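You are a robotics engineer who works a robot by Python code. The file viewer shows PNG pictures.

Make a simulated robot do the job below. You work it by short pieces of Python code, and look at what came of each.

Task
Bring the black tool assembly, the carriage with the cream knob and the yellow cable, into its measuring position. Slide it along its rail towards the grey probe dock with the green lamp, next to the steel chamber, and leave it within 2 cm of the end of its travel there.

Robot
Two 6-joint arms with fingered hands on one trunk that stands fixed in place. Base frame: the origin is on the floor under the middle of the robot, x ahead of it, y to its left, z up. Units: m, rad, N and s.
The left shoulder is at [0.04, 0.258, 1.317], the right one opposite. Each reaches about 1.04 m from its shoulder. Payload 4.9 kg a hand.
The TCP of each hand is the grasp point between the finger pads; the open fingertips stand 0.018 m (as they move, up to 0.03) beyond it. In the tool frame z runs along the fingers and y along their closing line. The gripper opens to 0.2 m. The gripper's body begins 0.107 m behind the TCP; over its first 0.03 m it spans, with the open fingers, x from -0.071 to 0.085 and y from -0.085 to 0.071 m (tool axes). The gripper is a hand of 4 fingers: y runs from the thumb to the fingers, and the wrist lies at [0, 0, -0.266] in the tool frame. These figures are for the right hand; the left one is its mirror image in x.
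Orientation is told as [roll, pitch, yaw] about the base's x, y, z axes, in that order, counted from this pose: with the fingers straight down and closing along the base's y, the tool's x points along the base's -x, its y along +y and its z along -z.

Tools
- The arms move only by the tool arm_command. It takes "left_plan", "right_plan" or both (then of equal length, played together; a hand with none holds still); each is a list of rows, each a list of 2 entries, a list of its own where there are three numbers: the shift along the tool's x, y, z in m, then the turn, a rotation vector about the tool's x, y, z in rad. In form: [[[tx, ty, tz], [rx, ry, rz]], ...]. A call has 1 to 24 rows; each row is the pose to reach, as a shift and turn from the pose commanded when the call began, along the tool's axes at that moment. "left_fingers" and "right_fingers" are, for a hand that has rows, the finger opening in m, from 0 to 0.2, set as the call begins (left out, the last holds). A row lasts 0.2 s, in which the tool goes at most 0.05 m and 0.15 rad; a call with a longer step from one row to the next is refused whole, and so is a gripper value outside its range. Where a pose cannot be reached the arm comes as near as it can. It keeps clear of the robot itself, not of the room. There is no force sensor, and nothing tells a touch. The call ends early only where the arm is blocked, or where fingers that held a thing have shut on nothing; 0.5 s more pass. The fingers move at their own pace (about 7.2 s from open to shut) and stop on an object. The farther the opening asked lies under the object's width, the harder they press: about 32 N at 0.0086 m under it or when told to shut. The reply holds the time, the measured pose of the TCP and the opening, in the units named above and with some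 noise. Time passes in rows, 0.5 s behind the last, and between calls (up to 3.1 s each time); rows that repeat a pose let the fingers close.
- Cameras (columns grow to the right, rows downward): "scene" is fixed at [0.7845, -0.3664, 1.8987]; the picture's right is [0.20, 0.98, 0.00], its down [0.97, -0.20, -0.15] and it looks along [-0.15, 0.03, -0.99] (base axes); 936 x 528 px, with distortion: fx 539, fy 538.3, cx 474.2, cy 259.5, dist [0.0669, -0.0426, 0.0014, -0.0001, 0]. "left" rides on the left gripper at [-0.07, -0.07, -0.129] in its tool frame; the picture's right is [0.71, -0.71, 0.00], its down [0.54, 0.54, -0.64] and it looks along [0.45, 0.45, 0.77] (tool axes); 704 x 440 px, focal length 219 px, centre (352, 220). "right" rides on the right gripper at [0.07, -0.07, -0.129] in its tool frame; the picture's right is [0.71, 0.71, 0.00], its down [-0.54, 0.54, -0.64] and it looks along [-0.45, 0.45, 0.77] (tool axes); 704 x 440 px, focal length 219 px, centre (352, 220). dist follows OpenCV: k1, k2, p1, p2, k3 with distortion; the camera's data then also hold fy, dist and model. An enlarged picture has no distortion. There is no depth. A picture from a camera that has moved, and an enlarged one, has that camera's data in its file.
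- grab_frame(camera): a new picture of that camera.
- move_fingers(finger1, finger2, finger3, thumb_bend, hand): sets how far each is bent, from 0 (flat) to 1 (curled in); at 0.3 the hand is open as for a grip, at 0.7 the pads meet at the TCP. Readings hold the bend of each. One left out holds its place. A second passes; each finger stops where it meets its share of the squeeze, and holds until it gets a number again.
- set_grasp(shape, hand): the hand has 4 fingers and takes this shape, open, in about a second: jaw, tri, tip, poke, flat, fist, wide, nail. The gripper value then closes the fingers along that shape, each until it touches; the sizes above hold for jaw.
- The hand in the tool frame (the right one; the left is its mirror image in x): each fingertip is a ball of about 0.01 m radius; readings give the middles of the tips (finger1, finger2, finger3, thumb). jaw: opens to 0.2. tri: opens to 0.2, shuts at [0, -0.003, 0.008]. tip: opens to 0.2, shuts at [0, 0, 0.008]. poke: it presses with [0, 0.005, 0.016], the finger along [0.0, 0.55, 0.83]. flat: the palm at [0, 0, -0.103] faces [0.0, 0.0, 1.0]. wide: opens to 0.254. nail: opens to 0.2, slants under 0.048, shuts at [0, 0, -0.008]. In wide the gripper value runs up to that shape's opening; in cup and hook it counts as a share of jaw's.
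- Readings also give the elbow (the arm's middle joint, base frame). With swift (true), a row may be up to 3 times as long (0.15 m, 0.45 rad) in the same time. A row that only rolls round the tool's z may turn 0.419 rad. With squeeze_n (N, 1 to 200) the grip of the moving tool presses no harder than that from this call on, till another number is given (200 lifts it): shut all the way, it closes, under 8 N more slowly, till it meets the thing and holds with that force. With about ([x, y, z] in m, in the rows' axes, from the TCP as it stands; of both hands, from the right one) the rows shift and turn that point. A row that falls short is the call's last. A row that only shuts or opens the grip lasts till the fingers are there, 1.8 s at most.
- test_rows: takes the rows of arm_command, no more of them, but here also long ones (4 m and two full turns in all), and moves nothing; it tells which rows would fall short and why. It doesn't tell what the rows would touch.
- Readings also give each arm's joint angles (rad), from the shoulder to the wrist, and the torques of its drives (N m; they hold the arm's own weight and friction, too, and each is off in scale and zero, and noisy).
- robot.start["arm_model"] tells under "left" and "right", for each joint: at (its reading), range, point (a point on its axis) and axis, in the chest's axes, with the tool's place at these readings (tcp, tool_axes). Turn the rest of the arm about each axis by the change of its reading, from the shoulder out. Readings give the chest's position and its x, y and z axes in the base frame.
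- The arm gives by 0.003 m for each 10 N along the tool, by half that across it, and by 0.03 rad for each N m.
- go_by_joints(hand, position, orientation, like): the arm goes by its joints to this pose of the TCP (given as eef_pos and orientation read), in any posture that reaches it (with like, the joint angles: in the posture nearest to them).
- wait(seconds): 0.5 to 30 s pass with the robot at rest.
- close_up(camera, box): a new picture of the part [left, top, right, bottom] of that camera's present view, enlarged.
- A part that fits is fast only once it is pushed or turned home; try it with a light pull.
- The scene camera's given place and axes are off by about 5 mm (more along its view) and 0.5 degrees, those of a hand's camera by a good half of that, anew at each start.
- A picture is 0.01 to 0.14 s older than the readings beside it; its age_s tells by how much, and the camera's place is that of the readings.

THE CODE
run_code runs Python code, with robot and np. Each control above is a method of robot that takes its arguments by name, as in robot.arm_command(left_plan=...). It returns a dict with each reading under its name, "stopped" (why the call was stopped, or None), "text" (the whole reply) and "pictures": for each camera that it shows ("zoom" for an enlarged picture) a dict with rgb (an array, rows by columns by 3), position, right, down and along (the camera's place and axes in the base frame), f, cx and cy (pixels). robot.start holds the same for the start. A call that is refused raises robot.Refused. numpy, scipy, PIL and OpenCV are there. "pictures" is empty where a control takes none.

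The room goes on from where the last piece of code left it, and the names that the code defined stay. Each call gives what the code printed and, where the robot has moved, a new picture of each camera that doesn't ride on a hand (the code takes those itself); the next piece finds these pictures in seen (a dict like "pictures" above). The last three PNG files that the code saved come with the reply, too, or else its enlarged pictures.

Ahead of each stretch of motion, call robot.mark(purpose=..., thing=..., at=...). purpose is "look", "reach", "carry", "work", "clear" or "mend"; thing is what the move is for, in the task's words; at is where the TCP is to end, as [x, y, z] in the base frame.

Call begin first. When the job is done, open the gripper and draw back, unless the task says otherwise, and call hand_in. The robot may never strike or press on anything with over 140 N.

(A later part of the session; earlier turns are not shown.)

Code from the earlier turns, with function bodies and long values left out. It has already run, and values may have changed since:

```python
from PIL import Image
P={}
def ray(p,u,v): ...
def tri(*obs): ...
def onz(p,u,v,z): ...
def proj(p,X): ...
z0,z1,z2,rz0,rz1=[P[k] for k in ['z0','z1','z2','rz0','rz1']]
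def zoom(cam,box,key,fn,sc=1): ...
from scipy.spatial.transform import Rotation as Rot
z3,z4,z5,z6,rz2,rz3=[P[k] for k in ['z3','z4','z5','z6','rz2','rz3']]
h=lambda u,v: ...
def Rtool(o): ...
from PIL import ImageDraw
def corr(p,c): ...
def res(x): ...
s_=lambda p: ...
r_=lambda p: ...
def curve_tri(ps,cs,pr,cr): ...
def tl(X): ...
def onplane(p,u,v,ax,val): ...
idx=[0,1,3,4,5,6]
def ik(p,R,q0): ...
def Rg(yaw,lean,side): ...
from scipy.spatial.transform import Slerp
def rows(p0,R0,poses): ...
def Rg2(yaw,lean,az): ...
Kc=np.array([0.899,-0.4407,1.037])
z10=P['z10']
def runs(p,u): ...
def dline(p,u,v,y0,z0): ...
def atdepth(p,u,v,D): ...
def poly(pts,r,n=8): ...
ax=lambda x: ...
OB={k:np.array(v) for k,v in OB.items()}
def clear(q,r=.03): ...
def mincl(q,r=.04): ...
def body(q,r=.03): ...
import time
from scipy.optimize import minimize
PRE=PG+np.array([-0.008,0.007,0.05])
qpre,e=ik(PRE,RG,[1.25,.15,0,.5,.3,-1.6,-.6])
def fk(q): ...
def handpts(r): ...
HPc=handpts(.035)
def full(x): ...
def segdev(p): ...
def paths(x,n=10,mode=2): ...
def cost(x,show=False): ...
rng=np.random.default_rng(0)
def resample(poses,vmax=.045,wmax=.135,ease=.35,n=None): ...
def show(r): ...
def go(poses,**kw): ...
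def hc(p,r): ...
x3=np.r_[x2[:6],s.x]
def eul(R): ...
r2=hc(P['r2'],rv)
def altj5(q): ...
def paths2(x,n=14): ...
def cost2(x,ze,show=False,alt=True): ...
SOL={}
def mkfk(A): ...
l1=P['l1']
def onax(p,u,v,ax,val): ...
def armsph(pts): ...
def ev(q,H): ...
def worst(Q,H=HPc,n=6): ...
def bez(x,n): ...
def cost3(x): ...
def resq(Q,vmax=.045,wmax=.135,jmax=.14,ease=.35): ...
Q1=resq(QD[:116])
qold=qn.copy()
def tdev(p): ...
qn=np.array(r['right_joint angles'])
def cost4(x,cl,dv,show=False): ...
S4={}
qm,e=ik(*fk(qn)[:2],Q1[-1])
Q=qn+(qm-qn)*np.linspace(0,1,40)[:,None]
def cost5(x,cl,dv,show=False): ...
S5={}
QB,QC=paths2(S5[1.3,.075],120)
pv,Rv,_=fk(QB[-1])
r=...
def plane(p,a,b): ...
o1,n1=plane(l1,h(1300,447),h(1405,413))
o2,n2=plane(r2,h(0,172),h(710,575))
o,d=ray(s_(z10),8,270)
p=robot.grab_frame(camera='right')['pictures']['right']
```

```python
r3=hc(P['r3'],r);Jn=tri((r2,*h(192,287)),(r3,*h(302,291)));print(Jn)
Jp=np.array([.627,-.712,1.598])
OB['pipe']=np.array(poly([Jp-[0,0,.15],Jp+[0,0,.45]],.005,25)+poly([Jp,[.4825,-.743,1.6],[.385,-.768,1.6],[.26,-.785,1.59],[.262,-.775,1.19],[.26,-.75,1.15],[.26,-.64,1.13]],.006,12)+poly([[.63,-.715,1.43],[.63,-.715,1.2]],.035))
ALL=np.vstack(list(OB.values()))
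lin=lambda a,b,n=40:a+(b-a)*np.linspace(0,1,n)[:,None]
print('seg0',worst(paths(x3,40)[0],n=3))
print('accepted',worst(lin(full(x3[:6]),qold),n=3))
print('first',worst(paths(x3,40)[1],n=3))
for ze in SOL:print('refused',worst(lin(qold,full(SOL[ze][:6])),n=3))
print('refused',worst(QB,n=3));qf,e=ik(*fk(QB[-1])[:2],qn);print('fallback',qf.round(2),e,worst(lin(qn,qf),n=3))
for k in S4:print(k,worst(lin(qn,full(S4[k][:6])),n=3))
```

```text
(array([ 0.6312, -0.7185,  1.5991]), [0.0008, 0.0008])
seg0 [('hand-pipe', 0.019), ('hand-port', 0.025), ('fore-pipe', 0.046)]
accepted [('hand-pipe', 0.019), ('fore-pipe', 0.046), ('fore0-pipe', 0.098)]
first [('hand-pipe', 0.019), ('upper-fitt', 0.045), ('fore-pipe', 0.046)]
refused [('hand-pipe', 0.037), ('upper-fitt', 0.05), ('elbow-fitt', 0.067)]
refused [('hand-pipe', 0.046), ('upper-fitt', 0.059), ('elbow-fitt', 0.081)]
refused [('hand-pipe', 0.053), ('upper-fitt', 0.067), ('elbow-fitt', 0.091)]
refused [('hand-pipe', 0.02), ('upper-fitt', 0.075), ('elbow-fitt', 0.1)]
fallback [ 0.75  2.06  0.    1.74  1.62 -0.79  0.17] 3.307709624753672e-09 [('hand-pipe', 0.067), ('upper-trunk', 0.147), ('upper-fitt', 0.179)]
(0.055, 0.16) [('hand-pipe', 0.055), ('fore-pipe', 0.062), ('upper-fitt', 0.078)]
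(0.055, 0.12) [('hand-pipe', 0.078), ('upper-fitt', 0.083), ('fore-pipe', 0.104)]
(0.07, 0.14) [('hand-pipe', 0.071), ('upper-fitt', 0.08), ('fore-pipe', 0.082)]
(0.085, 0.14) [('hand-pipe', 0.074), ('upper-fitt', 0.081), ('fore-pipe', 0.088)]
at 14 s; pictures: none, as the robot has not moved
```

```python
S6=[]
for j2m in(1.3,.54):
  bb=[(0,2.8),(.05,j2m),(.6,2.4),(-2.6,2.6),(-2.7,-.45),(-2.8,2.8)]*2
  for cl,dv in((.06,.15),(.075,.15),(.09,.15)):
    o=[minimize(cost5,np.array([1.6,j2m,2.1,1.7,-1.9,0,1.5,.2,1.3,.8,-2,-.2])+rng.normal(size=12)*.1,args=(cl,dv),bounds=bb,method='SLSQP',options={'maxiter':80}) for i in range(2)]
    s=min(o,key=lambda s:s.fun);S6.append(s.x);print(j2m,cl,dv,round(s.fun,2),s.x.round(2));cost5(s.x,cl,dv,True)
```

```text
1.3 0.06 0.15 1.68 [ 1.6   1.16  1.76  1.73 -2.15  0.35  1.03  0.28  1.59  1.42 -2.58  0.25]
  seg 0 dev 0.087 0.087 L 0.29 J 2.66 [ 0.42 -0.61  1.74] [('hand-pipe', 0.059), ('upper-fitt', 0.09), ('fore0-pipe', 0.115)]
  seg 1 dev 0.092 0.135 L 1.14 J 5.25 [ 0.89 -0.43  1.09] [('hand-hose', 0.055), ('upper-fitt', 0.055), ('hand-gauge', 0.064)]
1.3 0.075 0.15 1.74 [ 1.62  1.24  1.82  1.87 -2.26  0.23  1.06  0.29  1.62  1.55 -2.7   0.18]
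  seg 0 dev 0.074 0.074 L 0.31 J 2.63 [ 0.38 -0.61  1.73] [('hand-pipe', 0.074), ('upper-fitt', 0.095), ('fore0-pipe', 0.124)]
  seg 1 dev 0.103 0.134 L 1.19 J 5.37 [ 0.89 -0.43  1.09] [('hand-hose', 0.055), ('upper-fitt', 0.055), ('hand-gauge', 0.065)]
1.3 0.09 0.15 1.99 [ 1.72  1.3   1.96  2.06 -2.4  -0.51  0.99  0.31  1.73  1.67 -2.7  -0.39]
  seg 0 dev 0.067 0.067 L 0.37 J 2.6 [ 0.31 -0.56  1.74] [('hand-pipe', 0.08), ('upper-fitt', 0.099), ('elbow-pipe', 0.138)]
  seg 1 dev 0.125 0.149 L 1.3 J 5.51 [ 0.89 -0.43  1.09] [('hand-hose', 0.055), ('upper-fitt', 0.055), ('elbow-fitt', 0.069)]
0.54 0.06 0.15 2.14 [ 2.04  0.54  1.56  2.54 -2.7  -0.49  1.03  0.54  1.52  2.19 -2.7  -0.47]
  seg 0 dev 0.115 0.152 L 0.55 J 3.27 [ 0.35 -0.29  1.83] [('hand-pipe', 0.063), ('fore-pipe', 0.07), ('upper-fitt', 0.08)]
  seg 1 dev 0.101 0.136 L 1.5 J 6.27 [ 0.89 -0.43  1.09] [('hand-hose', 0.055), ('upper-fitt', 0.084), ('hand-gauge', 0.086)]
0.54 0.075 0.15 2.18 [ 2.04  0.54  1.77  2.21 -2.5  -0.4   0.94  0.53  1.71  2.11 -2.7  -0.41]
  seg 0 dev 0.099 0.148 L 0.57 J 3.19 [ 0.31 -0.28  1.85] [('hand-pipe', 0.073), ('upper-fitt', 0.08), ('fore-pipe', 0.096)]
  seg 1 dev 0.11 0.146 L 1.57 J 6.05 [ 0.89 -0.43  1.09] [('hand-hose', 0.055), ('upper-fitt', 0.079), ('hand-gauge', 0.1)]
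0.54 0.09 0.15 2.54 [ 2.17  0.54  1.94  2.54 -2.7  -0.58  0.7   0.54  2.01  2.2  -2.7  -0.53]
  seg 0 dev 0.078 0.107 L 0.63 J 3.37 [ 0.2  -0.23  1.82] [('hand-pipe', 0.08), ('upper-fitt', 0.085), ('hand-trunk', 0.094)]
  seg 1 dev 0.129 0.165 L 1.7 J 6.76 [ 0.89 -0.43  1.09] [('hand-hose', 0.057), ('upper-fitt', 0.066), ('elbow-fitt', 0.078)]
at 14 s; pictures: none, as the robot has not moved
```

```python
for i in(1,2,4):
    QB,QC=paths2(S6[i],120);pv,Rv,_=fk(QB[-1])
    robot.mark(purpose='mend',thing='arm posture for reaching the carriage',at=[float(v) for v in pv])
    try:
        t0=time.time()
        r=robot.go_by_joints(hand='right',position=[float(v) for v in pv],orientation=eul(Rv),like=[float(v) for v in QB[-1]])
        show(r);print(i,QB[-1].round(3));cmd=[pv,Rtool(eul(Rv))];break
    except robot.Refused as e: print(i,'refused',e,time.time()-t0)
p=robot.grab_frame(camera='left')['pictures']['left'];Image.fromarray(p['rgb']).resize((1408,880),Image.LANCZOS).save('a.png')
```

```text
1 refused it found no way there; nothing moved 0.15299272537231445
2 refused it found no way there; nothing moved 0.1273338794708252
4 refused it found no way there; nothing moved 0.15569734573364258
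at 14 s; pictures: scene, a.png
```

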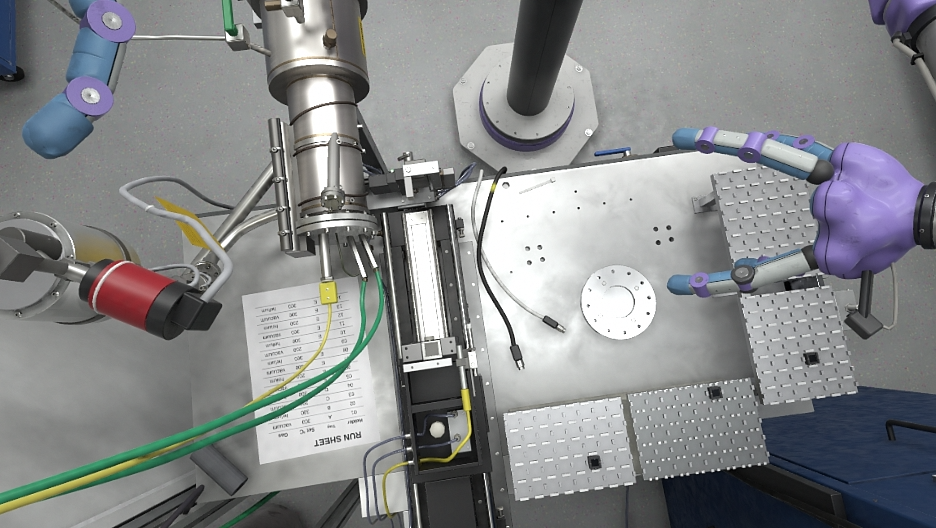

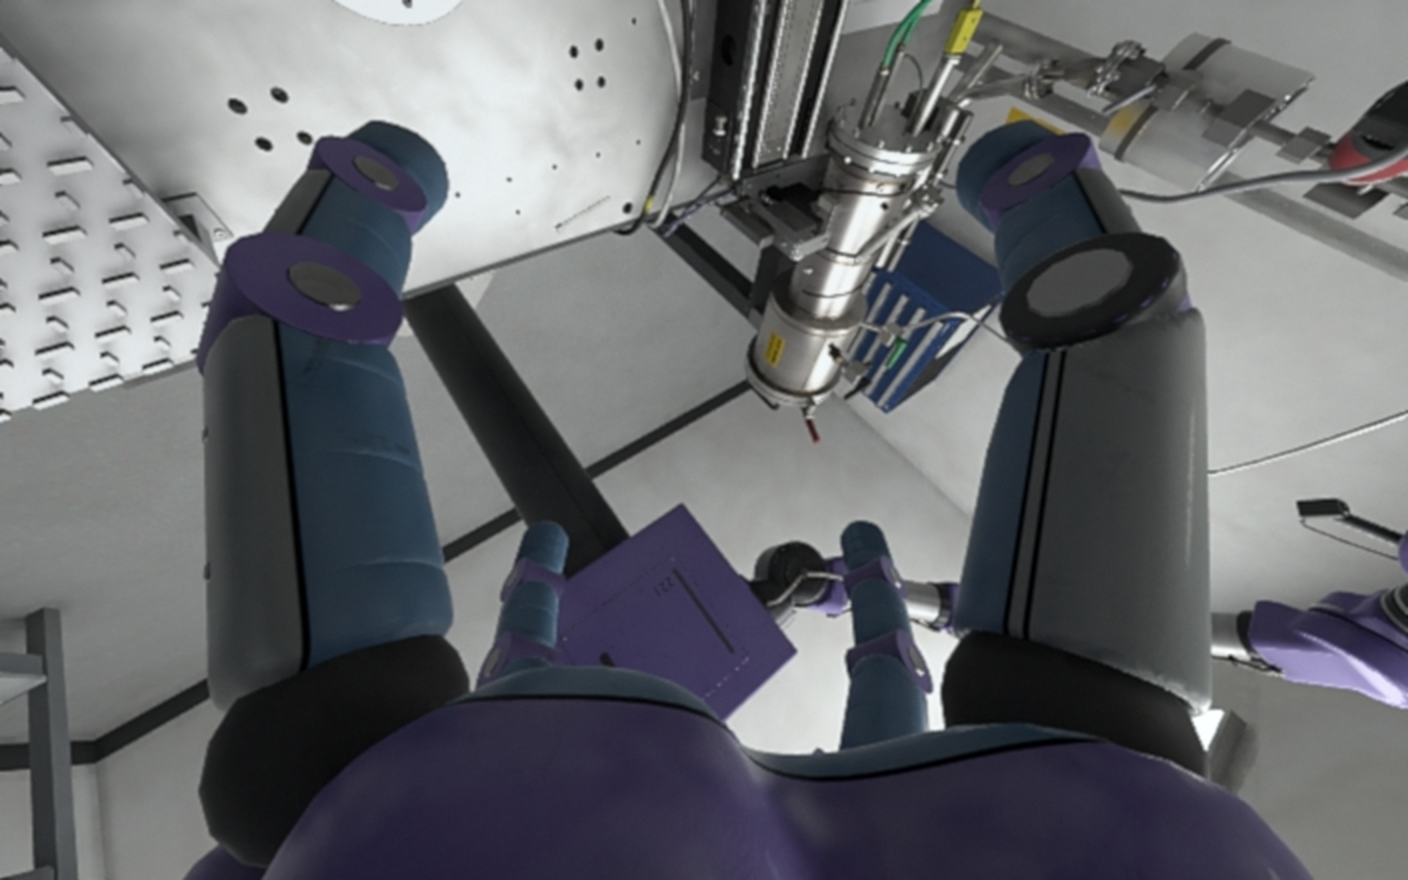

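```python
for n,Q in(('accepted',lin(full(x3[:6]),qold)),('first',paths(x3,40)[1])):
    p=np.array([fk(q)[0] for q in Q]);print(n,p.min(0).round(3),p.max(0).round(3),tdev(p).round(3))
def fold(w):
    # distance of a wrist point inside the shoulder's fold
    v=w-np.array([.04,-.2581,1.3167]);return v,np.linalg.norm(v)
def tst(poses):
    t=robot.test_rows(right_plan=rows(cmd[0],cmd[1],poses))['text'];return t.split('\n')[0][:230]
QB,QC=paths2(S6[1],120)
Qa=resq(QB);print(len(Qa),Qa[:,1].round(2))
tail=[fk(q)[:2] for q in QC[[20,45,70,95,119]]]
for off in(.006,.003,.0015,0,-.002,-.005,-.008,-.012):
    ps=[(fk(q)[0]+[0,off*np.exp(-((q[1]-1.57)/.4)**2),0],fk(q)[1]) for q in Qa];print(off,tst(ps+tail))
```

```text
accepted [ 0.59  -0.573  1.494] [ 0.64  -0.494  1.698] 0.067
first [ 0.59  -0.614  1.494] [ 0.621 -0.498  1.715] 0.117
14 [2.35 2.28 2.19 2.09 2.   1.91 1.81 1.72 1.62 1.53 1.43 1.34 1.27 1.24]
0.006 every row is in reach
0.003 right hand would fall short: row 17, 18, 19 (row 17: joint 2 at its end (1 is at the shoulder); short by 0.145 m and 0.209 rad; another posture of the arm reaches the last pose)
0.0015 every row is in reach
0 every row is in reach
-0.002 every row is in reach
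-0.005 every row is in reach
-0.008 every row is in reach
-0.012 every row is in reach
at 14 s; pictures: scene
```

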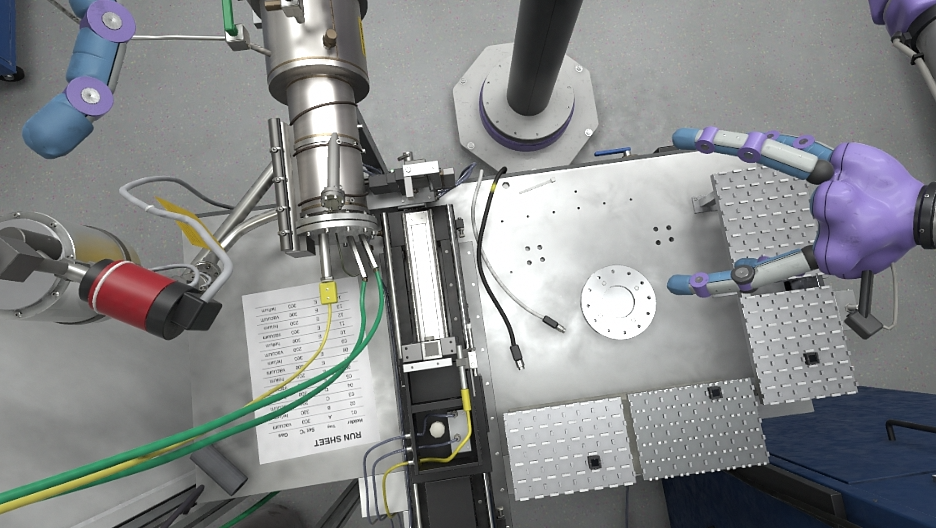

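```python
def cost6(x,cl,dv):
    p=np.array([fk(q)[0] for q in paths2(x,18)[0]]);return cost5(x,cl,dv)+1000*(np.maximum(0,p[:,2]-1.675)**2).sum()
S7=[]
for j2m in(1.3,.54):
  bb=[(0,2.8),(.05,j2m),(.6,2.4),(-2.6,2.6),(-2.65,-.45),(-2.8,2.8)]*2
  for cl,dv in((.06,.15),(.072,.15)):
    o=[minimize(cost6,np.array([1.4,j2m,2.0,1.7,-2.3,0,1.5,.2,1.3,.8,-2,-.2])+rng.normal(size=12)*.1,args=(cl,dv),bounds=bb,method='SLSQP',options={'maxiter':80}) for i in range(2)]
    s=min(o,key=lambda s:s.fun);S7.append(s.x);print(j2m,cl,dv,round(s.fun,2),s.x.round(2));cost5(s.x,cl,dv,True);print('  zmax',max(fk(q)[0][2] for q in paths2(s.x,40)[0]))
```

```text
1.3 0.06 0.15 1.76 [ 1.65  1.3   1.55  2.26 -2.53  0.34  1.1   0.39  1.57  1.85 -2.65  0.36]
  seg 0 dev 0.046 0.072 L 0.31 J 2.73 [ 0.37 -0.67  1.68] [('hand-pipe', 0.059), ('upper-fitt', 0.097), ('fore0-pipe', 0.125)]
  seg 1 dev 0.113 0.142 L 1.17 J 5.7 [ 0.89 -0.43  1.09] [('hand-hose', 0.055), ('hand-gauge', 0.055), ('upper-fitt', 0.055)]
  zmax 1.6771597743581
1.3 0.072 0.15 1.8 [ 1.68  1.3   1.56  2.36 -2.6   0.34  1.07  0.38  1.57  1.84 -2.65  0.29]
  seg 0 dev 0.047 0.071 L 0.31 J 2.78 [ 0.36 -0.65  1.68] [('hand-pipe', 0.071), ('upper-fitt', 0.098), ('fore0-pipe', 0.126)]
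  seg 1 dev 0.113 0.146 L 1.18 J 5.82 [ 0.89 -0.43  1.09] [('hand-hose', 0.055), ('hand-gauge', 0.055), ('upper-fitt', 0.055)]
  zmax 1.678151267114294
0.54 0.06 0.15 8.38 [ 1.72  0.54  1.7   2.5  -2.65  0.52  0.98  0.52  1.57  2.15 -2.65  0.29]
  seg 0 dev 0.124 0.154 L 0.5 J 3.26 [ 0.46 -0.27  1.71] [('upper-fitt', 0.055), ('hand-pipe', 0.055), ('elbow-fitt', 0.074)]
  seg 1 dev 0.06 0.085 L 1.28 J 6.26 [ 0.89 -0.43  1.09] [('hand-hose', 0.055), ('upper-fitt', 0.073), ('elbow-fitt', 0.096)]
  zmax 1.7107217431414083
0.54 0.072 0.15 7.96 [ 1.89  0.54  2.26  2.52 -2.65  0.81  0.67  0.54  2.02  2.22 -2.65  0.46]
  seg 0 dev 0.103 0.11 L 0.62 J 3.52 [ 0.26 -0.18  1.71] [('hand-trunk', 0.059), ('upper-fitt', 0.069), ('hand-pipe', 0.08)]
  seg 1 dev 0.104 0.124 L 1.56 J 7.08 [ 0.89 -0.43  1.09] [('upper-fitt', 0.055), ('hand-hose', 0.059), ('hand-trunk', 0.059)]
  zmax 1.706067259484748
at 14 s; pictures: none, as the robot has not moved
```

```python
QB,QC=paths2(S7[1],120);pv,Rv,_=fk(QB[-1])
robot.mark(purpose='mend',thing='arm posture for reaching the carriage',at=[float(v) for v in pv])
try:
    r=robot.go_by_joints(hand='right',position=[float(v) for v in pv],orientation=eul(Rv),like=[float(v) for v in QB[-1]])
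    show(r);print(QB[-1].round(3));cmd=[pv,Rtool(eul(Rv))]
except robot.Refused as e: print('refused',e)
p=robot.grab_frame(camera='left')['pictures']['left'];Image.fromarray(p['rgb']).resize((1408,880),Image.LANCZOS).save('a.png')
```

```text
refused it found no way there; nothing moved
at 14 s; pictures: scene, a.png
```

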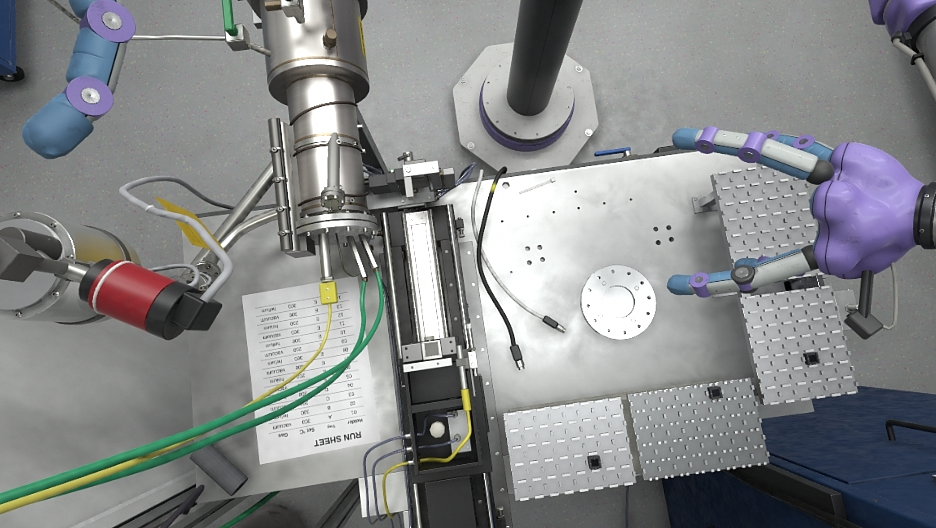

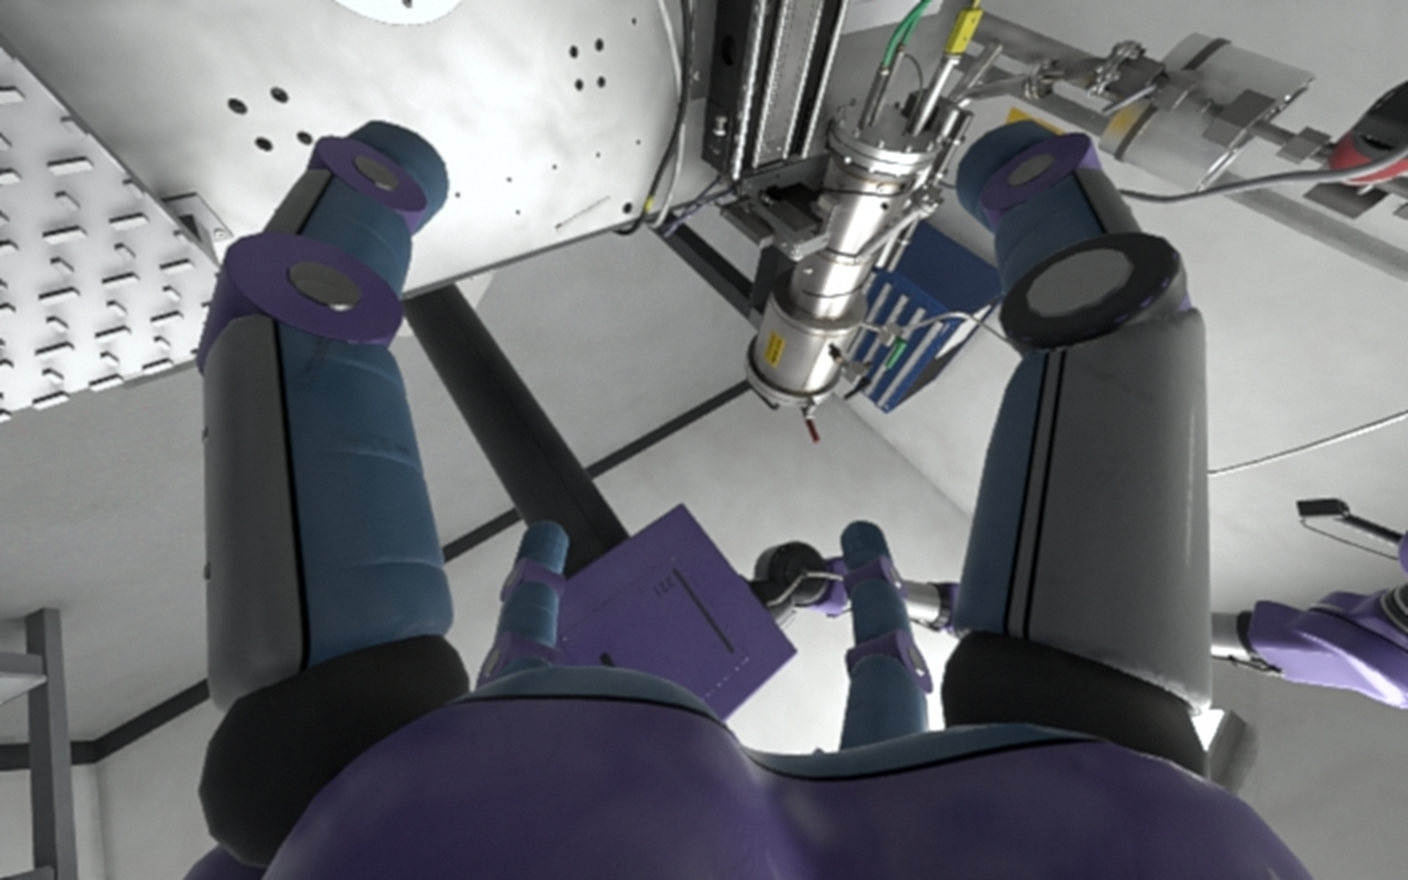

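```python
def jac(q):
    p,R,_=fk(q);Jm=np.zeros((6,6))
    for k,i in enumerate(idx):
        d=q.copy();d[i]+=1e-5;p2,R2,_=fk(d);W=R2@R.T;Jm[:,k]=np.r_[p2-p,.3*np.array([W[2,1]-W[1,2],W[0,2]-W[2,0],W[1,0]-W[0,1]])/2]/1e-5
    return Jm
def paths7(x,n=16):
    T=np.linspace(0,1,n)[:,None];v,c0,c1,c2=[full(a) for a in x.reshape(4,6)];U=np.linspace(0,1,2*n)[:,None]
    return (1-T)**2*qn+2*T*(1-T)*c0+T**2*v,(1-U)**3*v+3*U*(1-U)**2*c1+3*U**2*(1-U)*c2+U**3*qpre
def push(x):
    v,c1=x[:6],x[12:18];n=np.linalg.svd(jac(full(v)))[2][-1];t=c1-v;t=t/np.linalg.norm(t);return (t-(t@n)*n)[1]
def cost7(x):
    pen=L=J=W=0
    for k,Q in enumerate(paths7(x,12)):
        E=[ev(q,HPc) for q in Q];p=np.array([e[0] for e in E]);c=np.array([e[2] for e in E]);R=np.array([e[1] for e in E])
        L+=np.linalg.norm(np.diff(p,axis=0),axis=1).sum();J+=np.linalg.norm(np.diff(Q,axis=0),axis=1).sum();W+=np.linalg.norm(np.diff(R,axis=0),axis=(1,2)).sum()/1.414
        pen+=(np.maximum(0,.058-c)**2).sum()+(np.maximum(0,PRE[2]+.4*np.minimum(.15,np.linalg.norm(p[:,:2]-PRE[:2],axis=1))-p[:,2])**2).sum()
    pen+=.05*max(0,push(x)+.45)**2
    return L+.1*W+.05*J+1000*pen
g=[(.6,2.4),(-2.6,2.6),(-2.6,-.5),(-2.8,2.8)]
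bb=[(0,2.5),(1.5708,1.5708)]+g+[(0,2.5),(1.7,2.4)]+g+[(0,2.5),(.1,1.1)]+g+[(0,2.5),(.05,1.1)]+g
o=[minimize(cost7,np.array([1.3,1.5708,1.8,1.9,-1.8,-.1, .7,2,1.7,2.2,-1.2,-.3, 1.2,.9,1.8,1.6,-2,0, 1.6,.3,1.1,1,-2.5,-.2])+rng.normal(size=24)*.05,bounds=bb,method='SLSQP',options={'maxiter':100}) for i in range(2)]
print([round(s.fun,3) for s in o]);x7=min(o,key=lambda s:s.fun).x;print(x7.reshape(4,6).round(2),push(x7))
QE,QF=paths7(x7,100);print(worst(QE),worst(QF))
for q in list(QE[::14])+list(QF[::12]):print(q.round(2),fk(q)[0].round(3),fk(q)[1][:,2].round(2),'wr',fk(q)[2][5].round(2),'el',fk(q)[2][3].round(3))
def dls(poses,q,lam,it):
    q=q.copy();prev=fk(q)[:2];out=[]
    for P_ in poses:
        for t in(.5,1):
            p=prev[0]+(P_[0]-prev[0])*t;R=Slerp([0,1],Rot.from_matrix([prev[1],P_[1]]))(t).as_matrix()
            for i in range(it):
                a,b,_=fk(q);e=np.r_[p-a,.3*Rot.from_matrix(R@b.T).as_rotvec()];Jm=jac(q);d=Jm.T@np.linalg.solve(Jm@Jm.T+lam**2*np.eye(6),e);q[idx]+=d*min(1,.2/max(abs(d).max(),1e-9))
        prev=P_;out.append(q[1])
    return np.round(out,2)
Qa=resq(QE,jmax=.17);Qb=resq(QF[:45],jmax=.12);print(len(Qa),len(Qb));Qab=np.r_[Qa,Qb];print(Qab[:,1].round(2))
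def withoff(off):return [(fk(q)[0]+[0,off*np.exp(-((q[1]-1.52)/.3)**2),0],fk(q)[1]) for q in Qab]
for off in(0.002,-.003,-.007):
    for lam,it in((.05,10),(.01,20),(.03,60)):print(off,lam,it,dls(withoff(off),qn,lam,it)[len(Qa)-3:])
```

```text
[1.252, 1.252]
[[ 0.95  1.57  1.69  1.99 -1.32 -0.29]
 [ 0.56  2.05  1.69  2.24 -0.8  -0.48]
 [ 1.17  1.1   1.55  1.96 -1.45 -0.46]
 [ 2.04  0.5   1.17  1.65 -2.6  -0.25]] -0.44819634409201065
[('hand-pipe', 0.077), ('upper-fitt', 0.103), ('fore-pipe', 0.113), ('fore0-pipe', 0.132), ('upper-trunk', 0.147), ('elbow-fitt', 0.164)] [('upper-fitt', 0.056), ('hand-hose', 0.057), ('hand-pipe', 0.057), ('elbow-fitt', 0.075), ('fore-pipe', 0.086), ('fore0-pipe', 0.091)]
[ 0.24  2.38  0.    1.48  2.56 -0.7  -0.56] [ 0.632 -0.577  1.652] [ 0.96 -0.05 -0.29] wr [ 0.38 -0.56  1.73] el [ 0.008 -0.515  1.587]
[ 0.33  2.29  0.    1.53  2.47 -0.73 -0.54] [ 0.612 -0.582  1.644] [ 0.96 -0.02 -0.27] wr [ 0.36 -0.58  1.72] el [-0.008 -0.54   1.559]
[ 0.42  2.18  0.    1.58  2.39 -0.79 -0.51] [ 0.594 -0.586  1.637] [ 0.97  0.   -0.25] wr [ 0.34 -0.59  1.71] el [-0.019 -0.563  1.526]
[ 0.52  2.08  0.    1.62  2.3  -0.86 -0.47] [ 0.579 -0.589  1.632] [ 0.97  0.03 -0.24] wr [ 0.32 -0.6   1.69] el [-0.022 -0.585  1.489]
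[ 0.62  1.96  0.    1.65  2.22 -0.95 -0.43] [ 0.566 -0.59   1.627] [ 0.97  0.06 -0.22] wr [ 0.31 -0.61  1.68] el [-0.016 -0.603  1.451]
[ 0.73  1.84  0.    1.67  2.14 -1.05 -0.39] [ 0.557 -0.592  1.624] [ 0.98  0.07 -0.2 ] wr [ 0.3  -0.61  1.68] el [-0.002 -0.618  1.413]
[ 0.83  1.71  0.    1.68  2.07 -1.17 -0.34] [ 0.552 -0.593  1.622] [ 0.98  0.09 -0.19] wr [ 0.29 -0.62  1.67] el [ 0.023 -0.627  1.377]
[ 0.94  1.58  0.    1.69  2.   -1.31 -0.29] [ 0.551 -0.594  1.621] [ 0.98  0.09 -0.18] wr [ 0.29 -0.62  1.67] el [ 0.056 -0.631  1.345]
[ 0.95  1.57  0.    1.69  1.99 -1.32 -0.29] [ 0.551 -0.594  1.621] [ 0.98  0.09 -0.18] wr [ 0.29 -0.62  1.67] el [ 0.059 -0.631  1.343]
[ 1.    1.48  0.    1.66  1.98 -1.36 -0.31] [ 0.561 -0.591  1.622] [ 0.98  0.14 -0.15] wr [ 0.3  -0.63  1.66] el [ 0.085 -0.63   1.327]
[ 1.06  1.4   0.    1.63  1.97 -1.41 -0.33] [ 0.571 -0.59   1.626] [ 0.98  0.18 -0.13] wr [ 0.31 -0.64  1.66] el [ 0.113 -0.626  1.313]
[ 1.12  1.3   0.    1.59  1.94 -1.48 -0.35] [ 0.58  -0.589  1.63 ] [ 0.97  0.2  -0.11] wr [ 0.32 -0.64  1.66] el [ 0.143 -0.618  1.304]
[ 1.19  1.21  0.    1.55  1.91 -1.55 -0.36] [ 0.592 -0.589  1.634] [ 0.97  0.22 -0.1 ] wr [ 0.33 -0.65  1.66] el [ 0.174 -0.608  1.299]
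[ 1.27  1.12  0.    1.5   1.86 -1.63 -0.36] [ 0.606 -0.587  1.639] [ 0.97  0.23 -0.11] wr [ 0.35 -0.65  1.67] el [ 0.205 -0.594  1.299]
[ 1.34  1.03  0.    1.44  1.81 -1.72 -0.36] [ 0.624 -0.584  1.641] [ 0.96  0.24 -0.12] wr [ 0.37 -0.65  1.67] el [ 0.236 -0.577  1.304]
[ 1.41  0.93  0.    1.39  1.74 -1.8  -0.36] [ 0.645 -0.579  1.642] [ 0.96  0.24 -0.15] wr [ 0.39 -0.64  1.68] el [ 0.265 -0.558  1.313]
[ 1.47  0.84  0.    1.32  1.66 -1.88 -0.36] [ 0.67  -0.571  1.638] [ 0.95  0.23 -0.2 ] wr [ 0.42 -0.63  1.69] el [ 0.292 -0.535  1.324]
[ 1.52  0.75  0.    1.25  1.57 -1.95 -0.35] [ 0.698 -0.56   1.628] [ 0.94  0.21 -0.26] wr [ 0.45 -0.62  1.7 ] el [ 0.316 -0.511  1.336]
[ 1.56  0.65  0.    1.18  1.46 -2.   -0.35] [ 0.73  -0.546  1.61 ] [ 0.92  0.19 -0.34] wr [ 0.48 -0.6   1.7 ] el [ 0.336 -0.485  1.346]
[ 1.58  0.56  0.    1.1   1.33 -2.04 -0.35] [ 0.764 -0.53   1.582] [ 0.89  0.15 -0.43] wr [ 0.53 -0.57  1.7 ] el [ 0.355 -0.458  1.353]
[ 1.59  0.48  0.    1.02  1.19 -2.06 -0.35] [ 0.799 -0.511  1.539] [ 0.84  0.1  -0.53] wr [ 0.58 -0.54  1.68] el [ 0.371 -0.43   1.355]
[ 1.57  0.39  0.    0.93  1.03 -2.05 -0.36] [ 0.833 -0.492  1.48 ] [ 0.77  0.04 -0.64] wr [ 0.63 -0.5   1.65] el [ 0.385 -0.401  1.349]
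[ 1.53  0.31  0.    0.84  0.85 -2.01 -0.37] [ 0.863 -0.472  1.401] [ 0.68 -0.04 -0.74] wr [ 0.68 -0.46  1.6 ] el [ 0.396 -0.373  1.334]
[ 1.46  0.23  0.    0.74  0.64 -1.94 -0.39] [ 0.885 -0.455  1.3  ] [ 0.56 -0.14 -0.82] wr [ 0.74 -0.42  1.52] el [ 0.404 -0.345  1.308]
[ 1.36  0.16  0.    0.64  0.42 -1.83 -0.41] [ 0.893 -0.439  1.176] [ 0.43 -0.25 -0.87] wr [ 0.78 -0.37  1.41] el [ 0.407 -0.318  1.27 ]
7 5
[2.33 2.21 2.05 1.89 1.73 1.62 1.57 1.53 1.46 1.35 1.28 1.24]
0.002 0.05 10 [1.74 1.67 1.64 1.61 1.59 1.48 1.28 1.24]
0.002 0.01 20 [1.73 1.63 1.59 1.61 1.68 1.79 1.86 1.9 ]
0.002 0.03 60 [1.73 1.63 1.6  1.6  1.68 1.79 1.86 1.9 ]
-0.003 0.05 10 [1.74 1.66 1.63 1.61 1.58 1.42 1.28 1.24]
-0.003 0.01 20 [1.73 1.62 1.58 1.54 1.46 1.35 1.28 1.24]
-0.003 0.03 60 [1.73 1.62 1.59 1.57 1.46 1.35 1.28 1.24]
-0.007 0.05 10 [1.74 1.66 1.63 1.61 1.58 1.41 1.28 1.24]
-0.007 0.01 20 [1.73 1.61 1.57 1.55 1.46 1.35 1.28 1.24]
-0.007 0.03 60 [1.73 1.62 1.58 1.56 1.46 1.35 1.28 1.24]
at 14 s; pictures: none, as the robot has not moved
```

```python
Qb=resq(QF[:56],jmax=.11);Qab=np.r_[Qa,Qb];ps=withoff(-.006)
tx=tst(ps+[fk(q)[:2] for q in QF[[70,85,100,115,130,145,160,175,199]]]);print(len(ps),tx)
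if 'every row' in tx:
    robot.mark(purpose='mend',thing='arm posture for reaching the carriage',at=[float(v) for v in ps[-1][0]])
    r=go(ps);print(Qab[-1].round(3))
    p=robot.grab_frame(camera='left')['pictures']['left'];Image.fromarray(p['rgb']).resize((1408,880),Image.LANCZOS).save('a.png')
```

```text
13 every row is in reach
t 16.9 stopped None
   eef_pos [0.6001, -0.5913, 1.6373]
   orientation [1.434, -0.697, -1.253]
   finger_gap 0.0446
   bend [0.61, 0.61, 0.61, 0.61]
   fingertips [[0.0323, -0.0001, 0.0074], [0.0005, 0.0312, 0.008], [-0.0319, 0.0005, 0.0078], [-0.0002, -0.0313, 0.0084]]
   joint angles [1.239, 1.155, 0.0, 1.513, 1.881, -1.604, -0.36]
   joint torques [14.53, 8.18, -0.85, 5.23, 0.1, 1.53, 0.11]
   elbow [0.1884, -0.596, 1.2995]
   lag [ 0.0002 -0.0018  0.0003]
[ 1.235  1.158  0.     1.518  1.884 -1.599 -0.358]
at 17 s; pictures: scene, a.png
```

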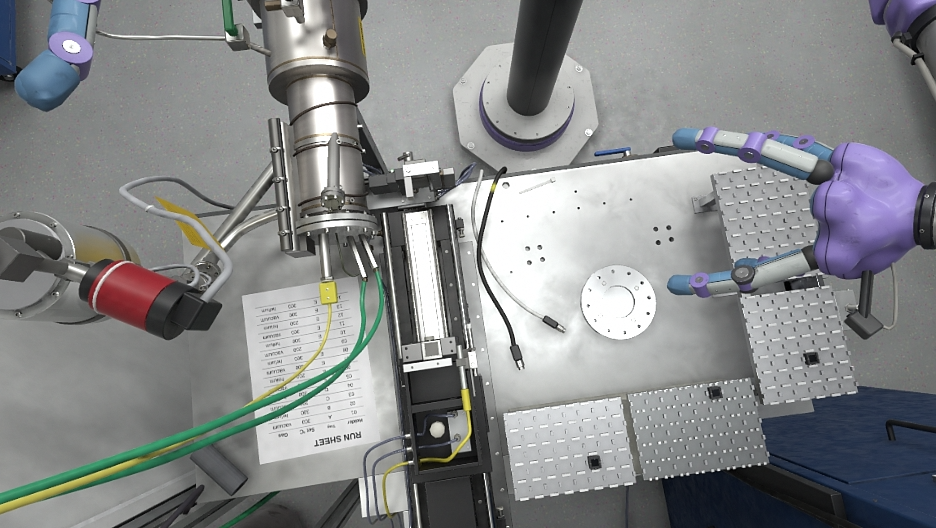

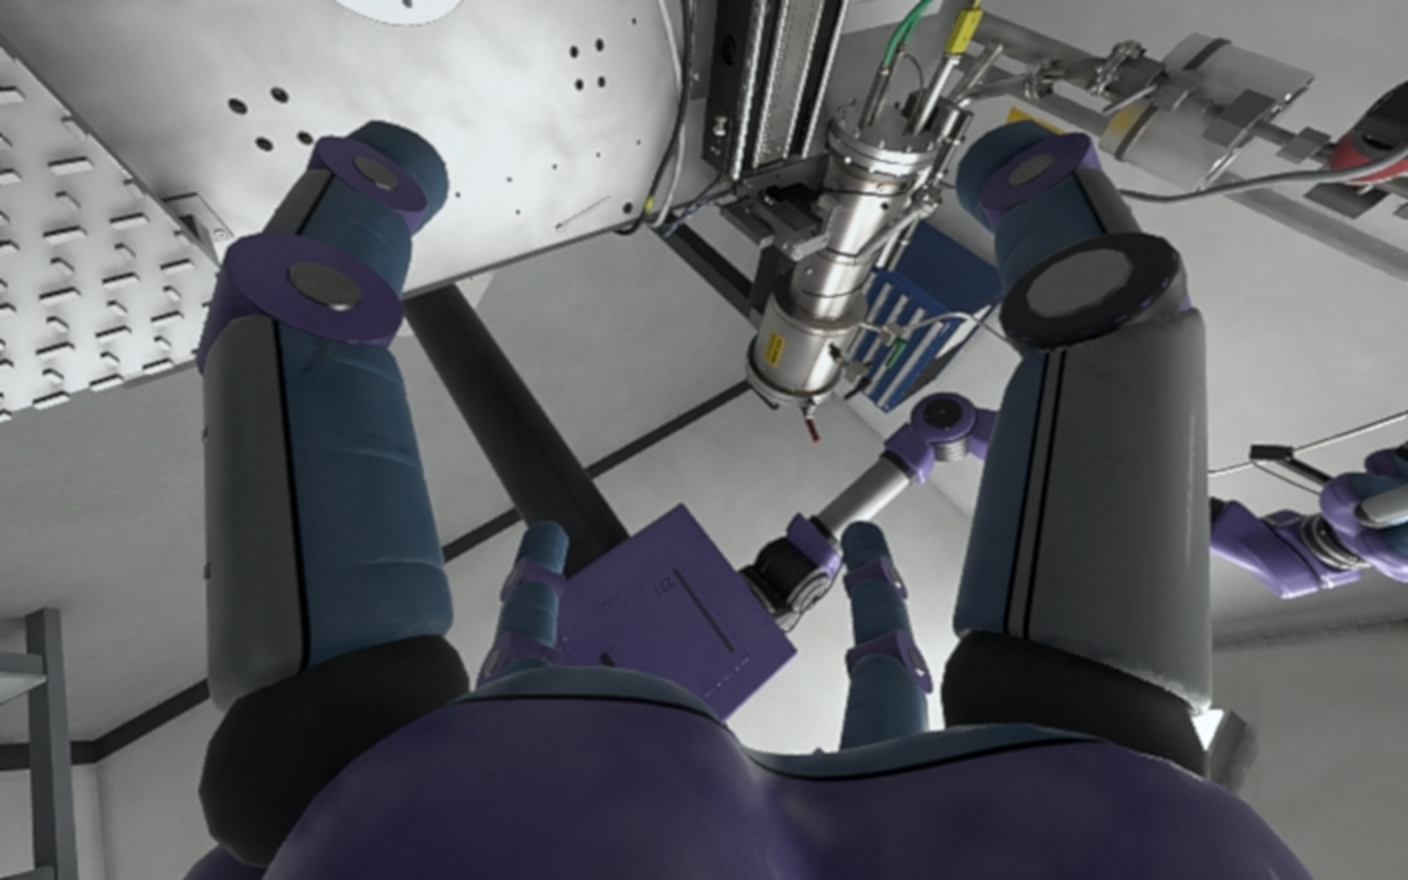

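```python
RG=Rg2(0,29.5,44);PG=Kc-RG[:,2]*.008;PRE=PG+np.array([-0.006,0.005,0.05])
qpre2,e=ik(PRE,RG,qpre)
Qg=QF[55:].copy();Qg+=(qpre2-qpre)*np.linspace(0,1,len(Qg))[:,None]**2;print(worst(Qg))
ps=[fk(q)[:2] for q in resq(Qg,vmax=.046,ease=.3)]
tx=tst(ps);print(len(ps),tx)
if 'every row' in tx:
    robot.mark(purpose='reach',thing='cream knob of the carriage',at=[float(v) for v in PG])
    r=go(ps,right_fingers=0.038);rp=r
    p=robot.grab_frame(camera='right')['pictures']['right'];P['r4']=p;Image.fromarray(p['rgb']).resize((1408,880),Image.LANCZOS).save('a.png')
    u,v=proj(p,Kc);print(u,v);zoom('right',[int(u-100),int(v-70),int(u+100),int(v+55)],'rz7','b.png',2)
```

```text
[('hand-pipe', 0.056), ('upper-fitt', 0.056), ('hand-hose', 0.057), ('elbow-fitt', 0.075), ('fore-pipe', 0.086), ('fore0-pipe', 0.094)]
19 every row is in reach
t 21.2 stopped None
   eef_pos [0.8897, -0.4325, 1.0947]
   orientation [0.001, -0.512, -0.77]
   finger_gap 0.0363
   bend [0.63, 0.63, 0.63, 0.63]
   fingertips [[0.0281, 0.0001, 0.0081], [0.0002, 0.0281, 0.0079], [-0.028, 0.001, 0.0079], [-0.0007, -0.0285, 0.0086]]
   joint angles [1.306, 0.115, 0.0, 0.534, 0.248, -1.719, -0.4]
   joint torques [32.54, 1.84, -1.03, 14.62, -0.65, 0.21, 0.06]
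   elbow [0.408, -0.299, 1.2504]
   lag [-0.0005  0.0005  0.0007]
366.1619252266806 163.24939675036893
at 21 s; pictures: scene, a.png, b.png
```

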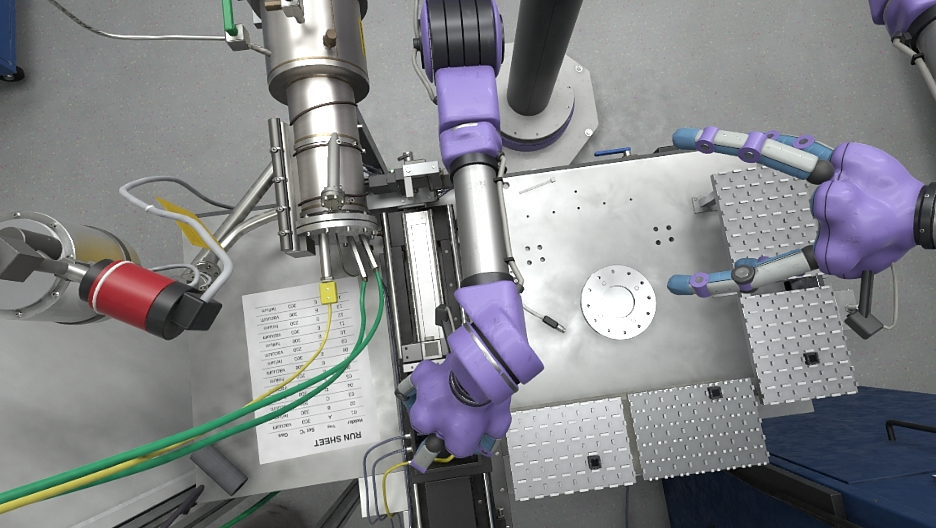

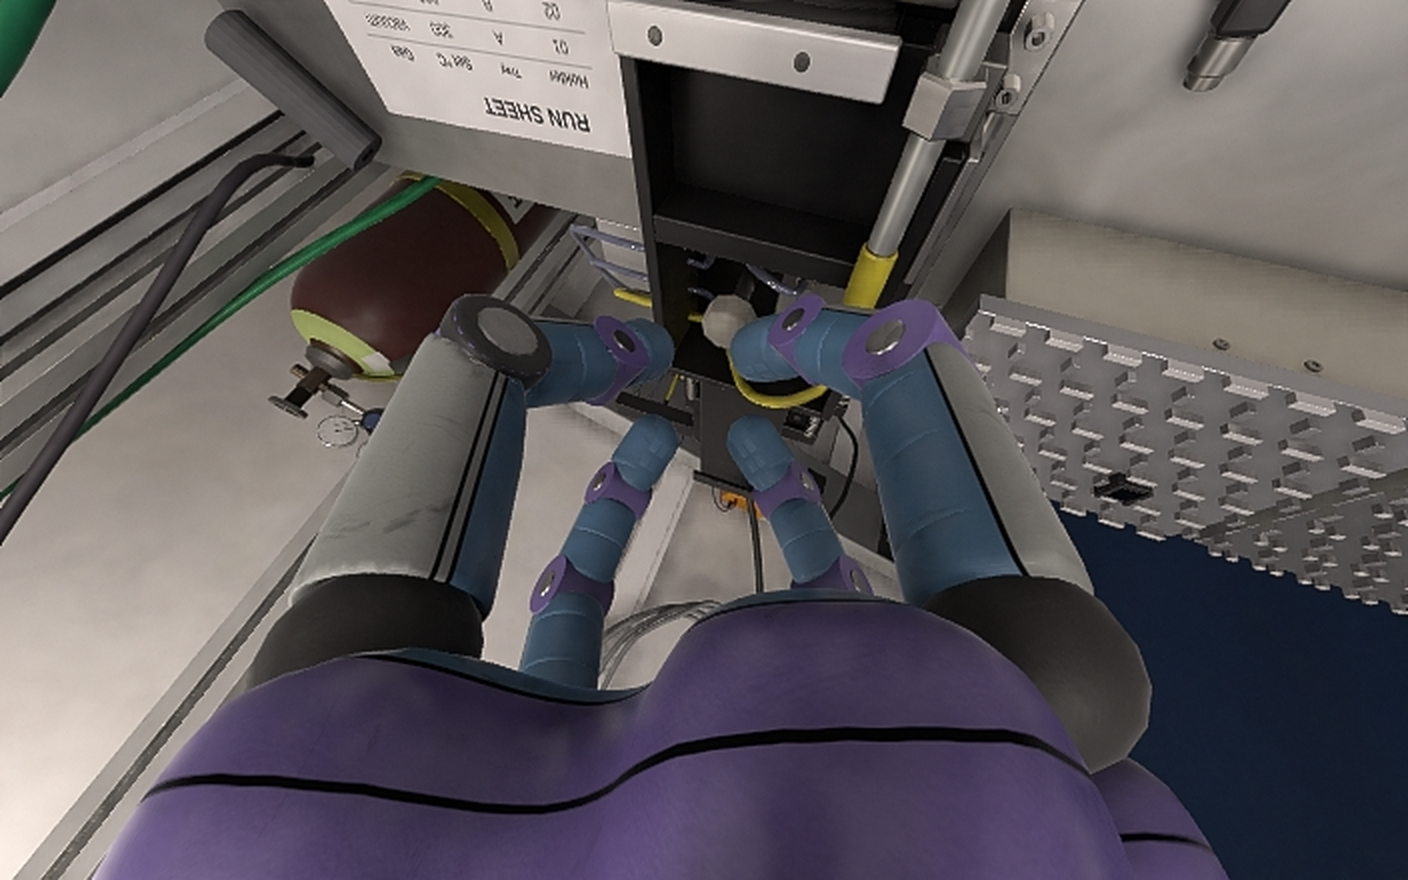

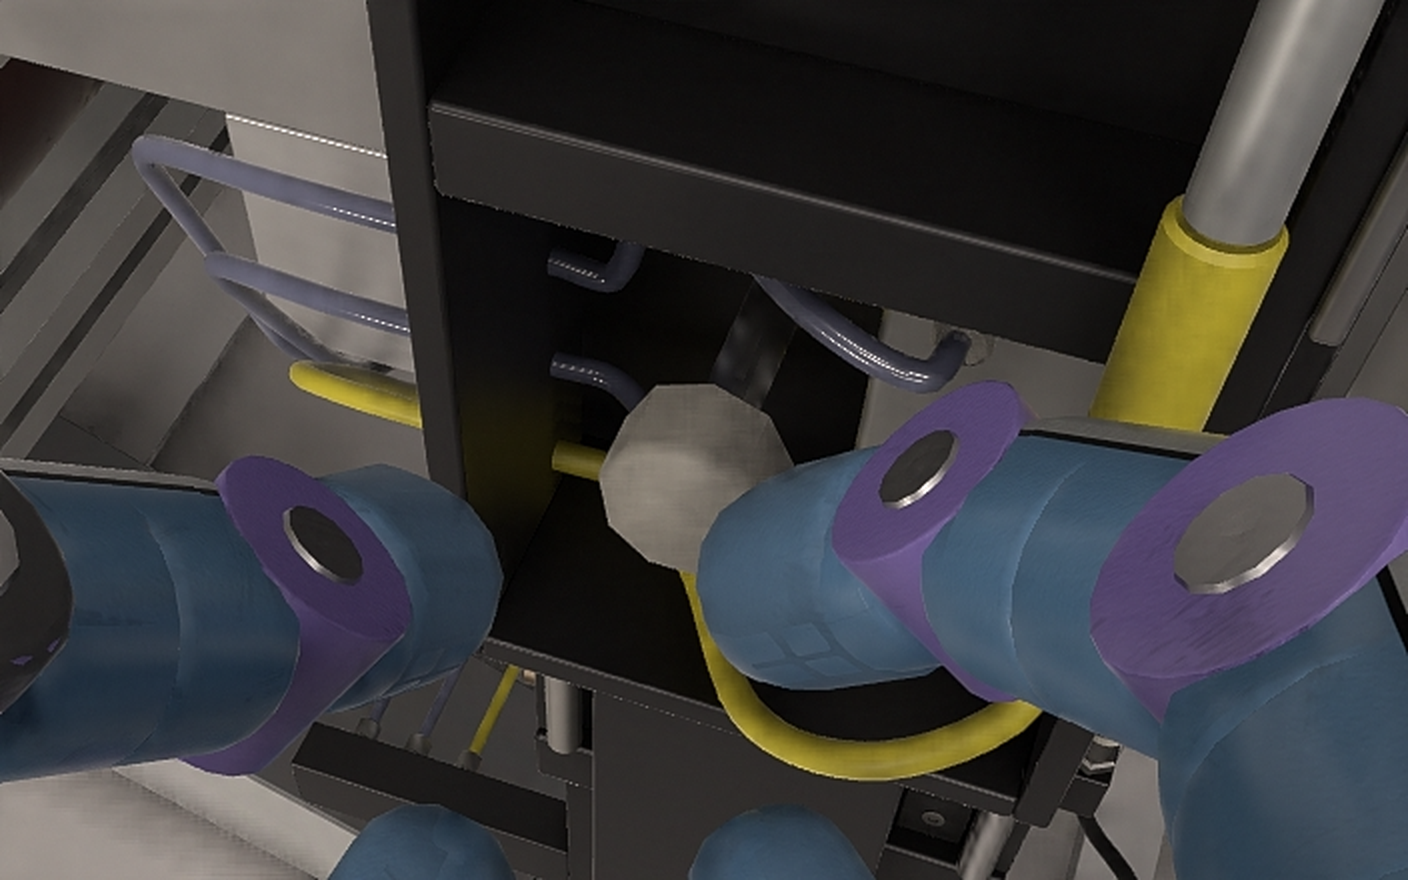

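```python
r4=hc(P['r4'],rp);rz7=hc(P['rz7'],rp)
print('holes',tri((s_(z4),313,313.5),(r4,*h(655,35)),(r_(rz2),*h(589,405))),tri((s_(z4),465.5,291.5),(r4,*h(801,61)),(r_(rz2),*h(790,451))))
print('cross',tri((s_(z1),250,66),(rz7,*h(432,103))),tri((s_(z1),253,110),(rz7,*h(438,192))))
print('rear',tri((s_(z1),297,452),(rz7,*h(487,640))))
print('knob',tri((s_(z1),403,208),(rz7,*h(697,478))),tri((r_(rz2),*h(556,670)),(rz7,*h(697,478))))
print('sleeve',tri((s_(z4),627,443),(rz7,*h(1228,215))))
im=Image.fromarray(rz7['rgb']).resize((1408,880),Image.LANCZOS);d=ImageDraw.Draw(im)
for z,c in((1.042,'red'),(1.030,'blue')):
    d.line([tuple((proj(rz7,[0.8987+.0115*np.cos(a),-0.4407+.0115*np.sin(a),z])+.25)*2) for a in np.linspace(0,6.29,40)],fill=c)
for t in rp['right_fingertips']:
    X=np.array(rp['right_eef_pos'])+Rtool(rp['right_orientation'])@t;u,v=proj(rz7,X)*2;rr=2*rz7['f']*.01/((X-rz7['position'])@rz7['along']);d.ellipse([u-rr,v-rr,u+rr,v+rr],outline='yellow')
im.save('b.png')
r=robot.move_fingers(hand='right',finger1=1.0);show(r)
p=robot.grab_frame(camera='right')['pictures']['right'];P['r5']=p;Image.fromarray(p['rgb']).resize((1408,880),Image.LANCZOS).save('a.png')
```

```text
holes (array([ 0.7999, -0.4628,  1.0367]), [0.0012, 0.0019, 0.0011]) (array([ 0.8025, -0.4229,  1.0363]), [0.0012, 0.002, 0.001])
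cross (array([ 0.8565, -0.4743,  1.033 ]), [0.0014, 0.0014]) (array([ 0.8676, -0.4754,  1.033 ]), [0.0012, 0.0012])
rear (array([ 0.9526, -0.4802,  1.0322]), [0.0013, 0.0013])
knob (array([ 0.8989, -0.4421,  1.0373]), [0.0012, 0.0012]) (array([ 0.896 , -0.4421,  1.0389]), [0.0008, 0.0008])
sleeve (array([ 0.8494, -0.3897,  1.0362]), [0.0015, 0.0015])
t 22.4 stopped None
   eef_pos [0.8895, -0.4326, 1.0948]
   orientation [-0.001, -0.512, -0.77]
   finger_gap 0.0305
   bend [0.85, 0.63, 0.63, 0.63]
   fingertips [[-0.0156, 0.0002, -0.0229], [0.0002, 0.0281, 0.0079], [-0.028, 0.001, 0.0079], [-0.0007, -0.0285, 0.0086]]
   joint angles [1.306, 0.115, 0.0, 0.532, 0.25, -1.721, -0.4]
   joint torques [34.86, 1.48, -1.06, 14.4, -0.61, 0.19, 0.08]
   elbow [0.408, -0.299, 1.2504]
at 22 s; pictures: scene, b.png, a.png
```

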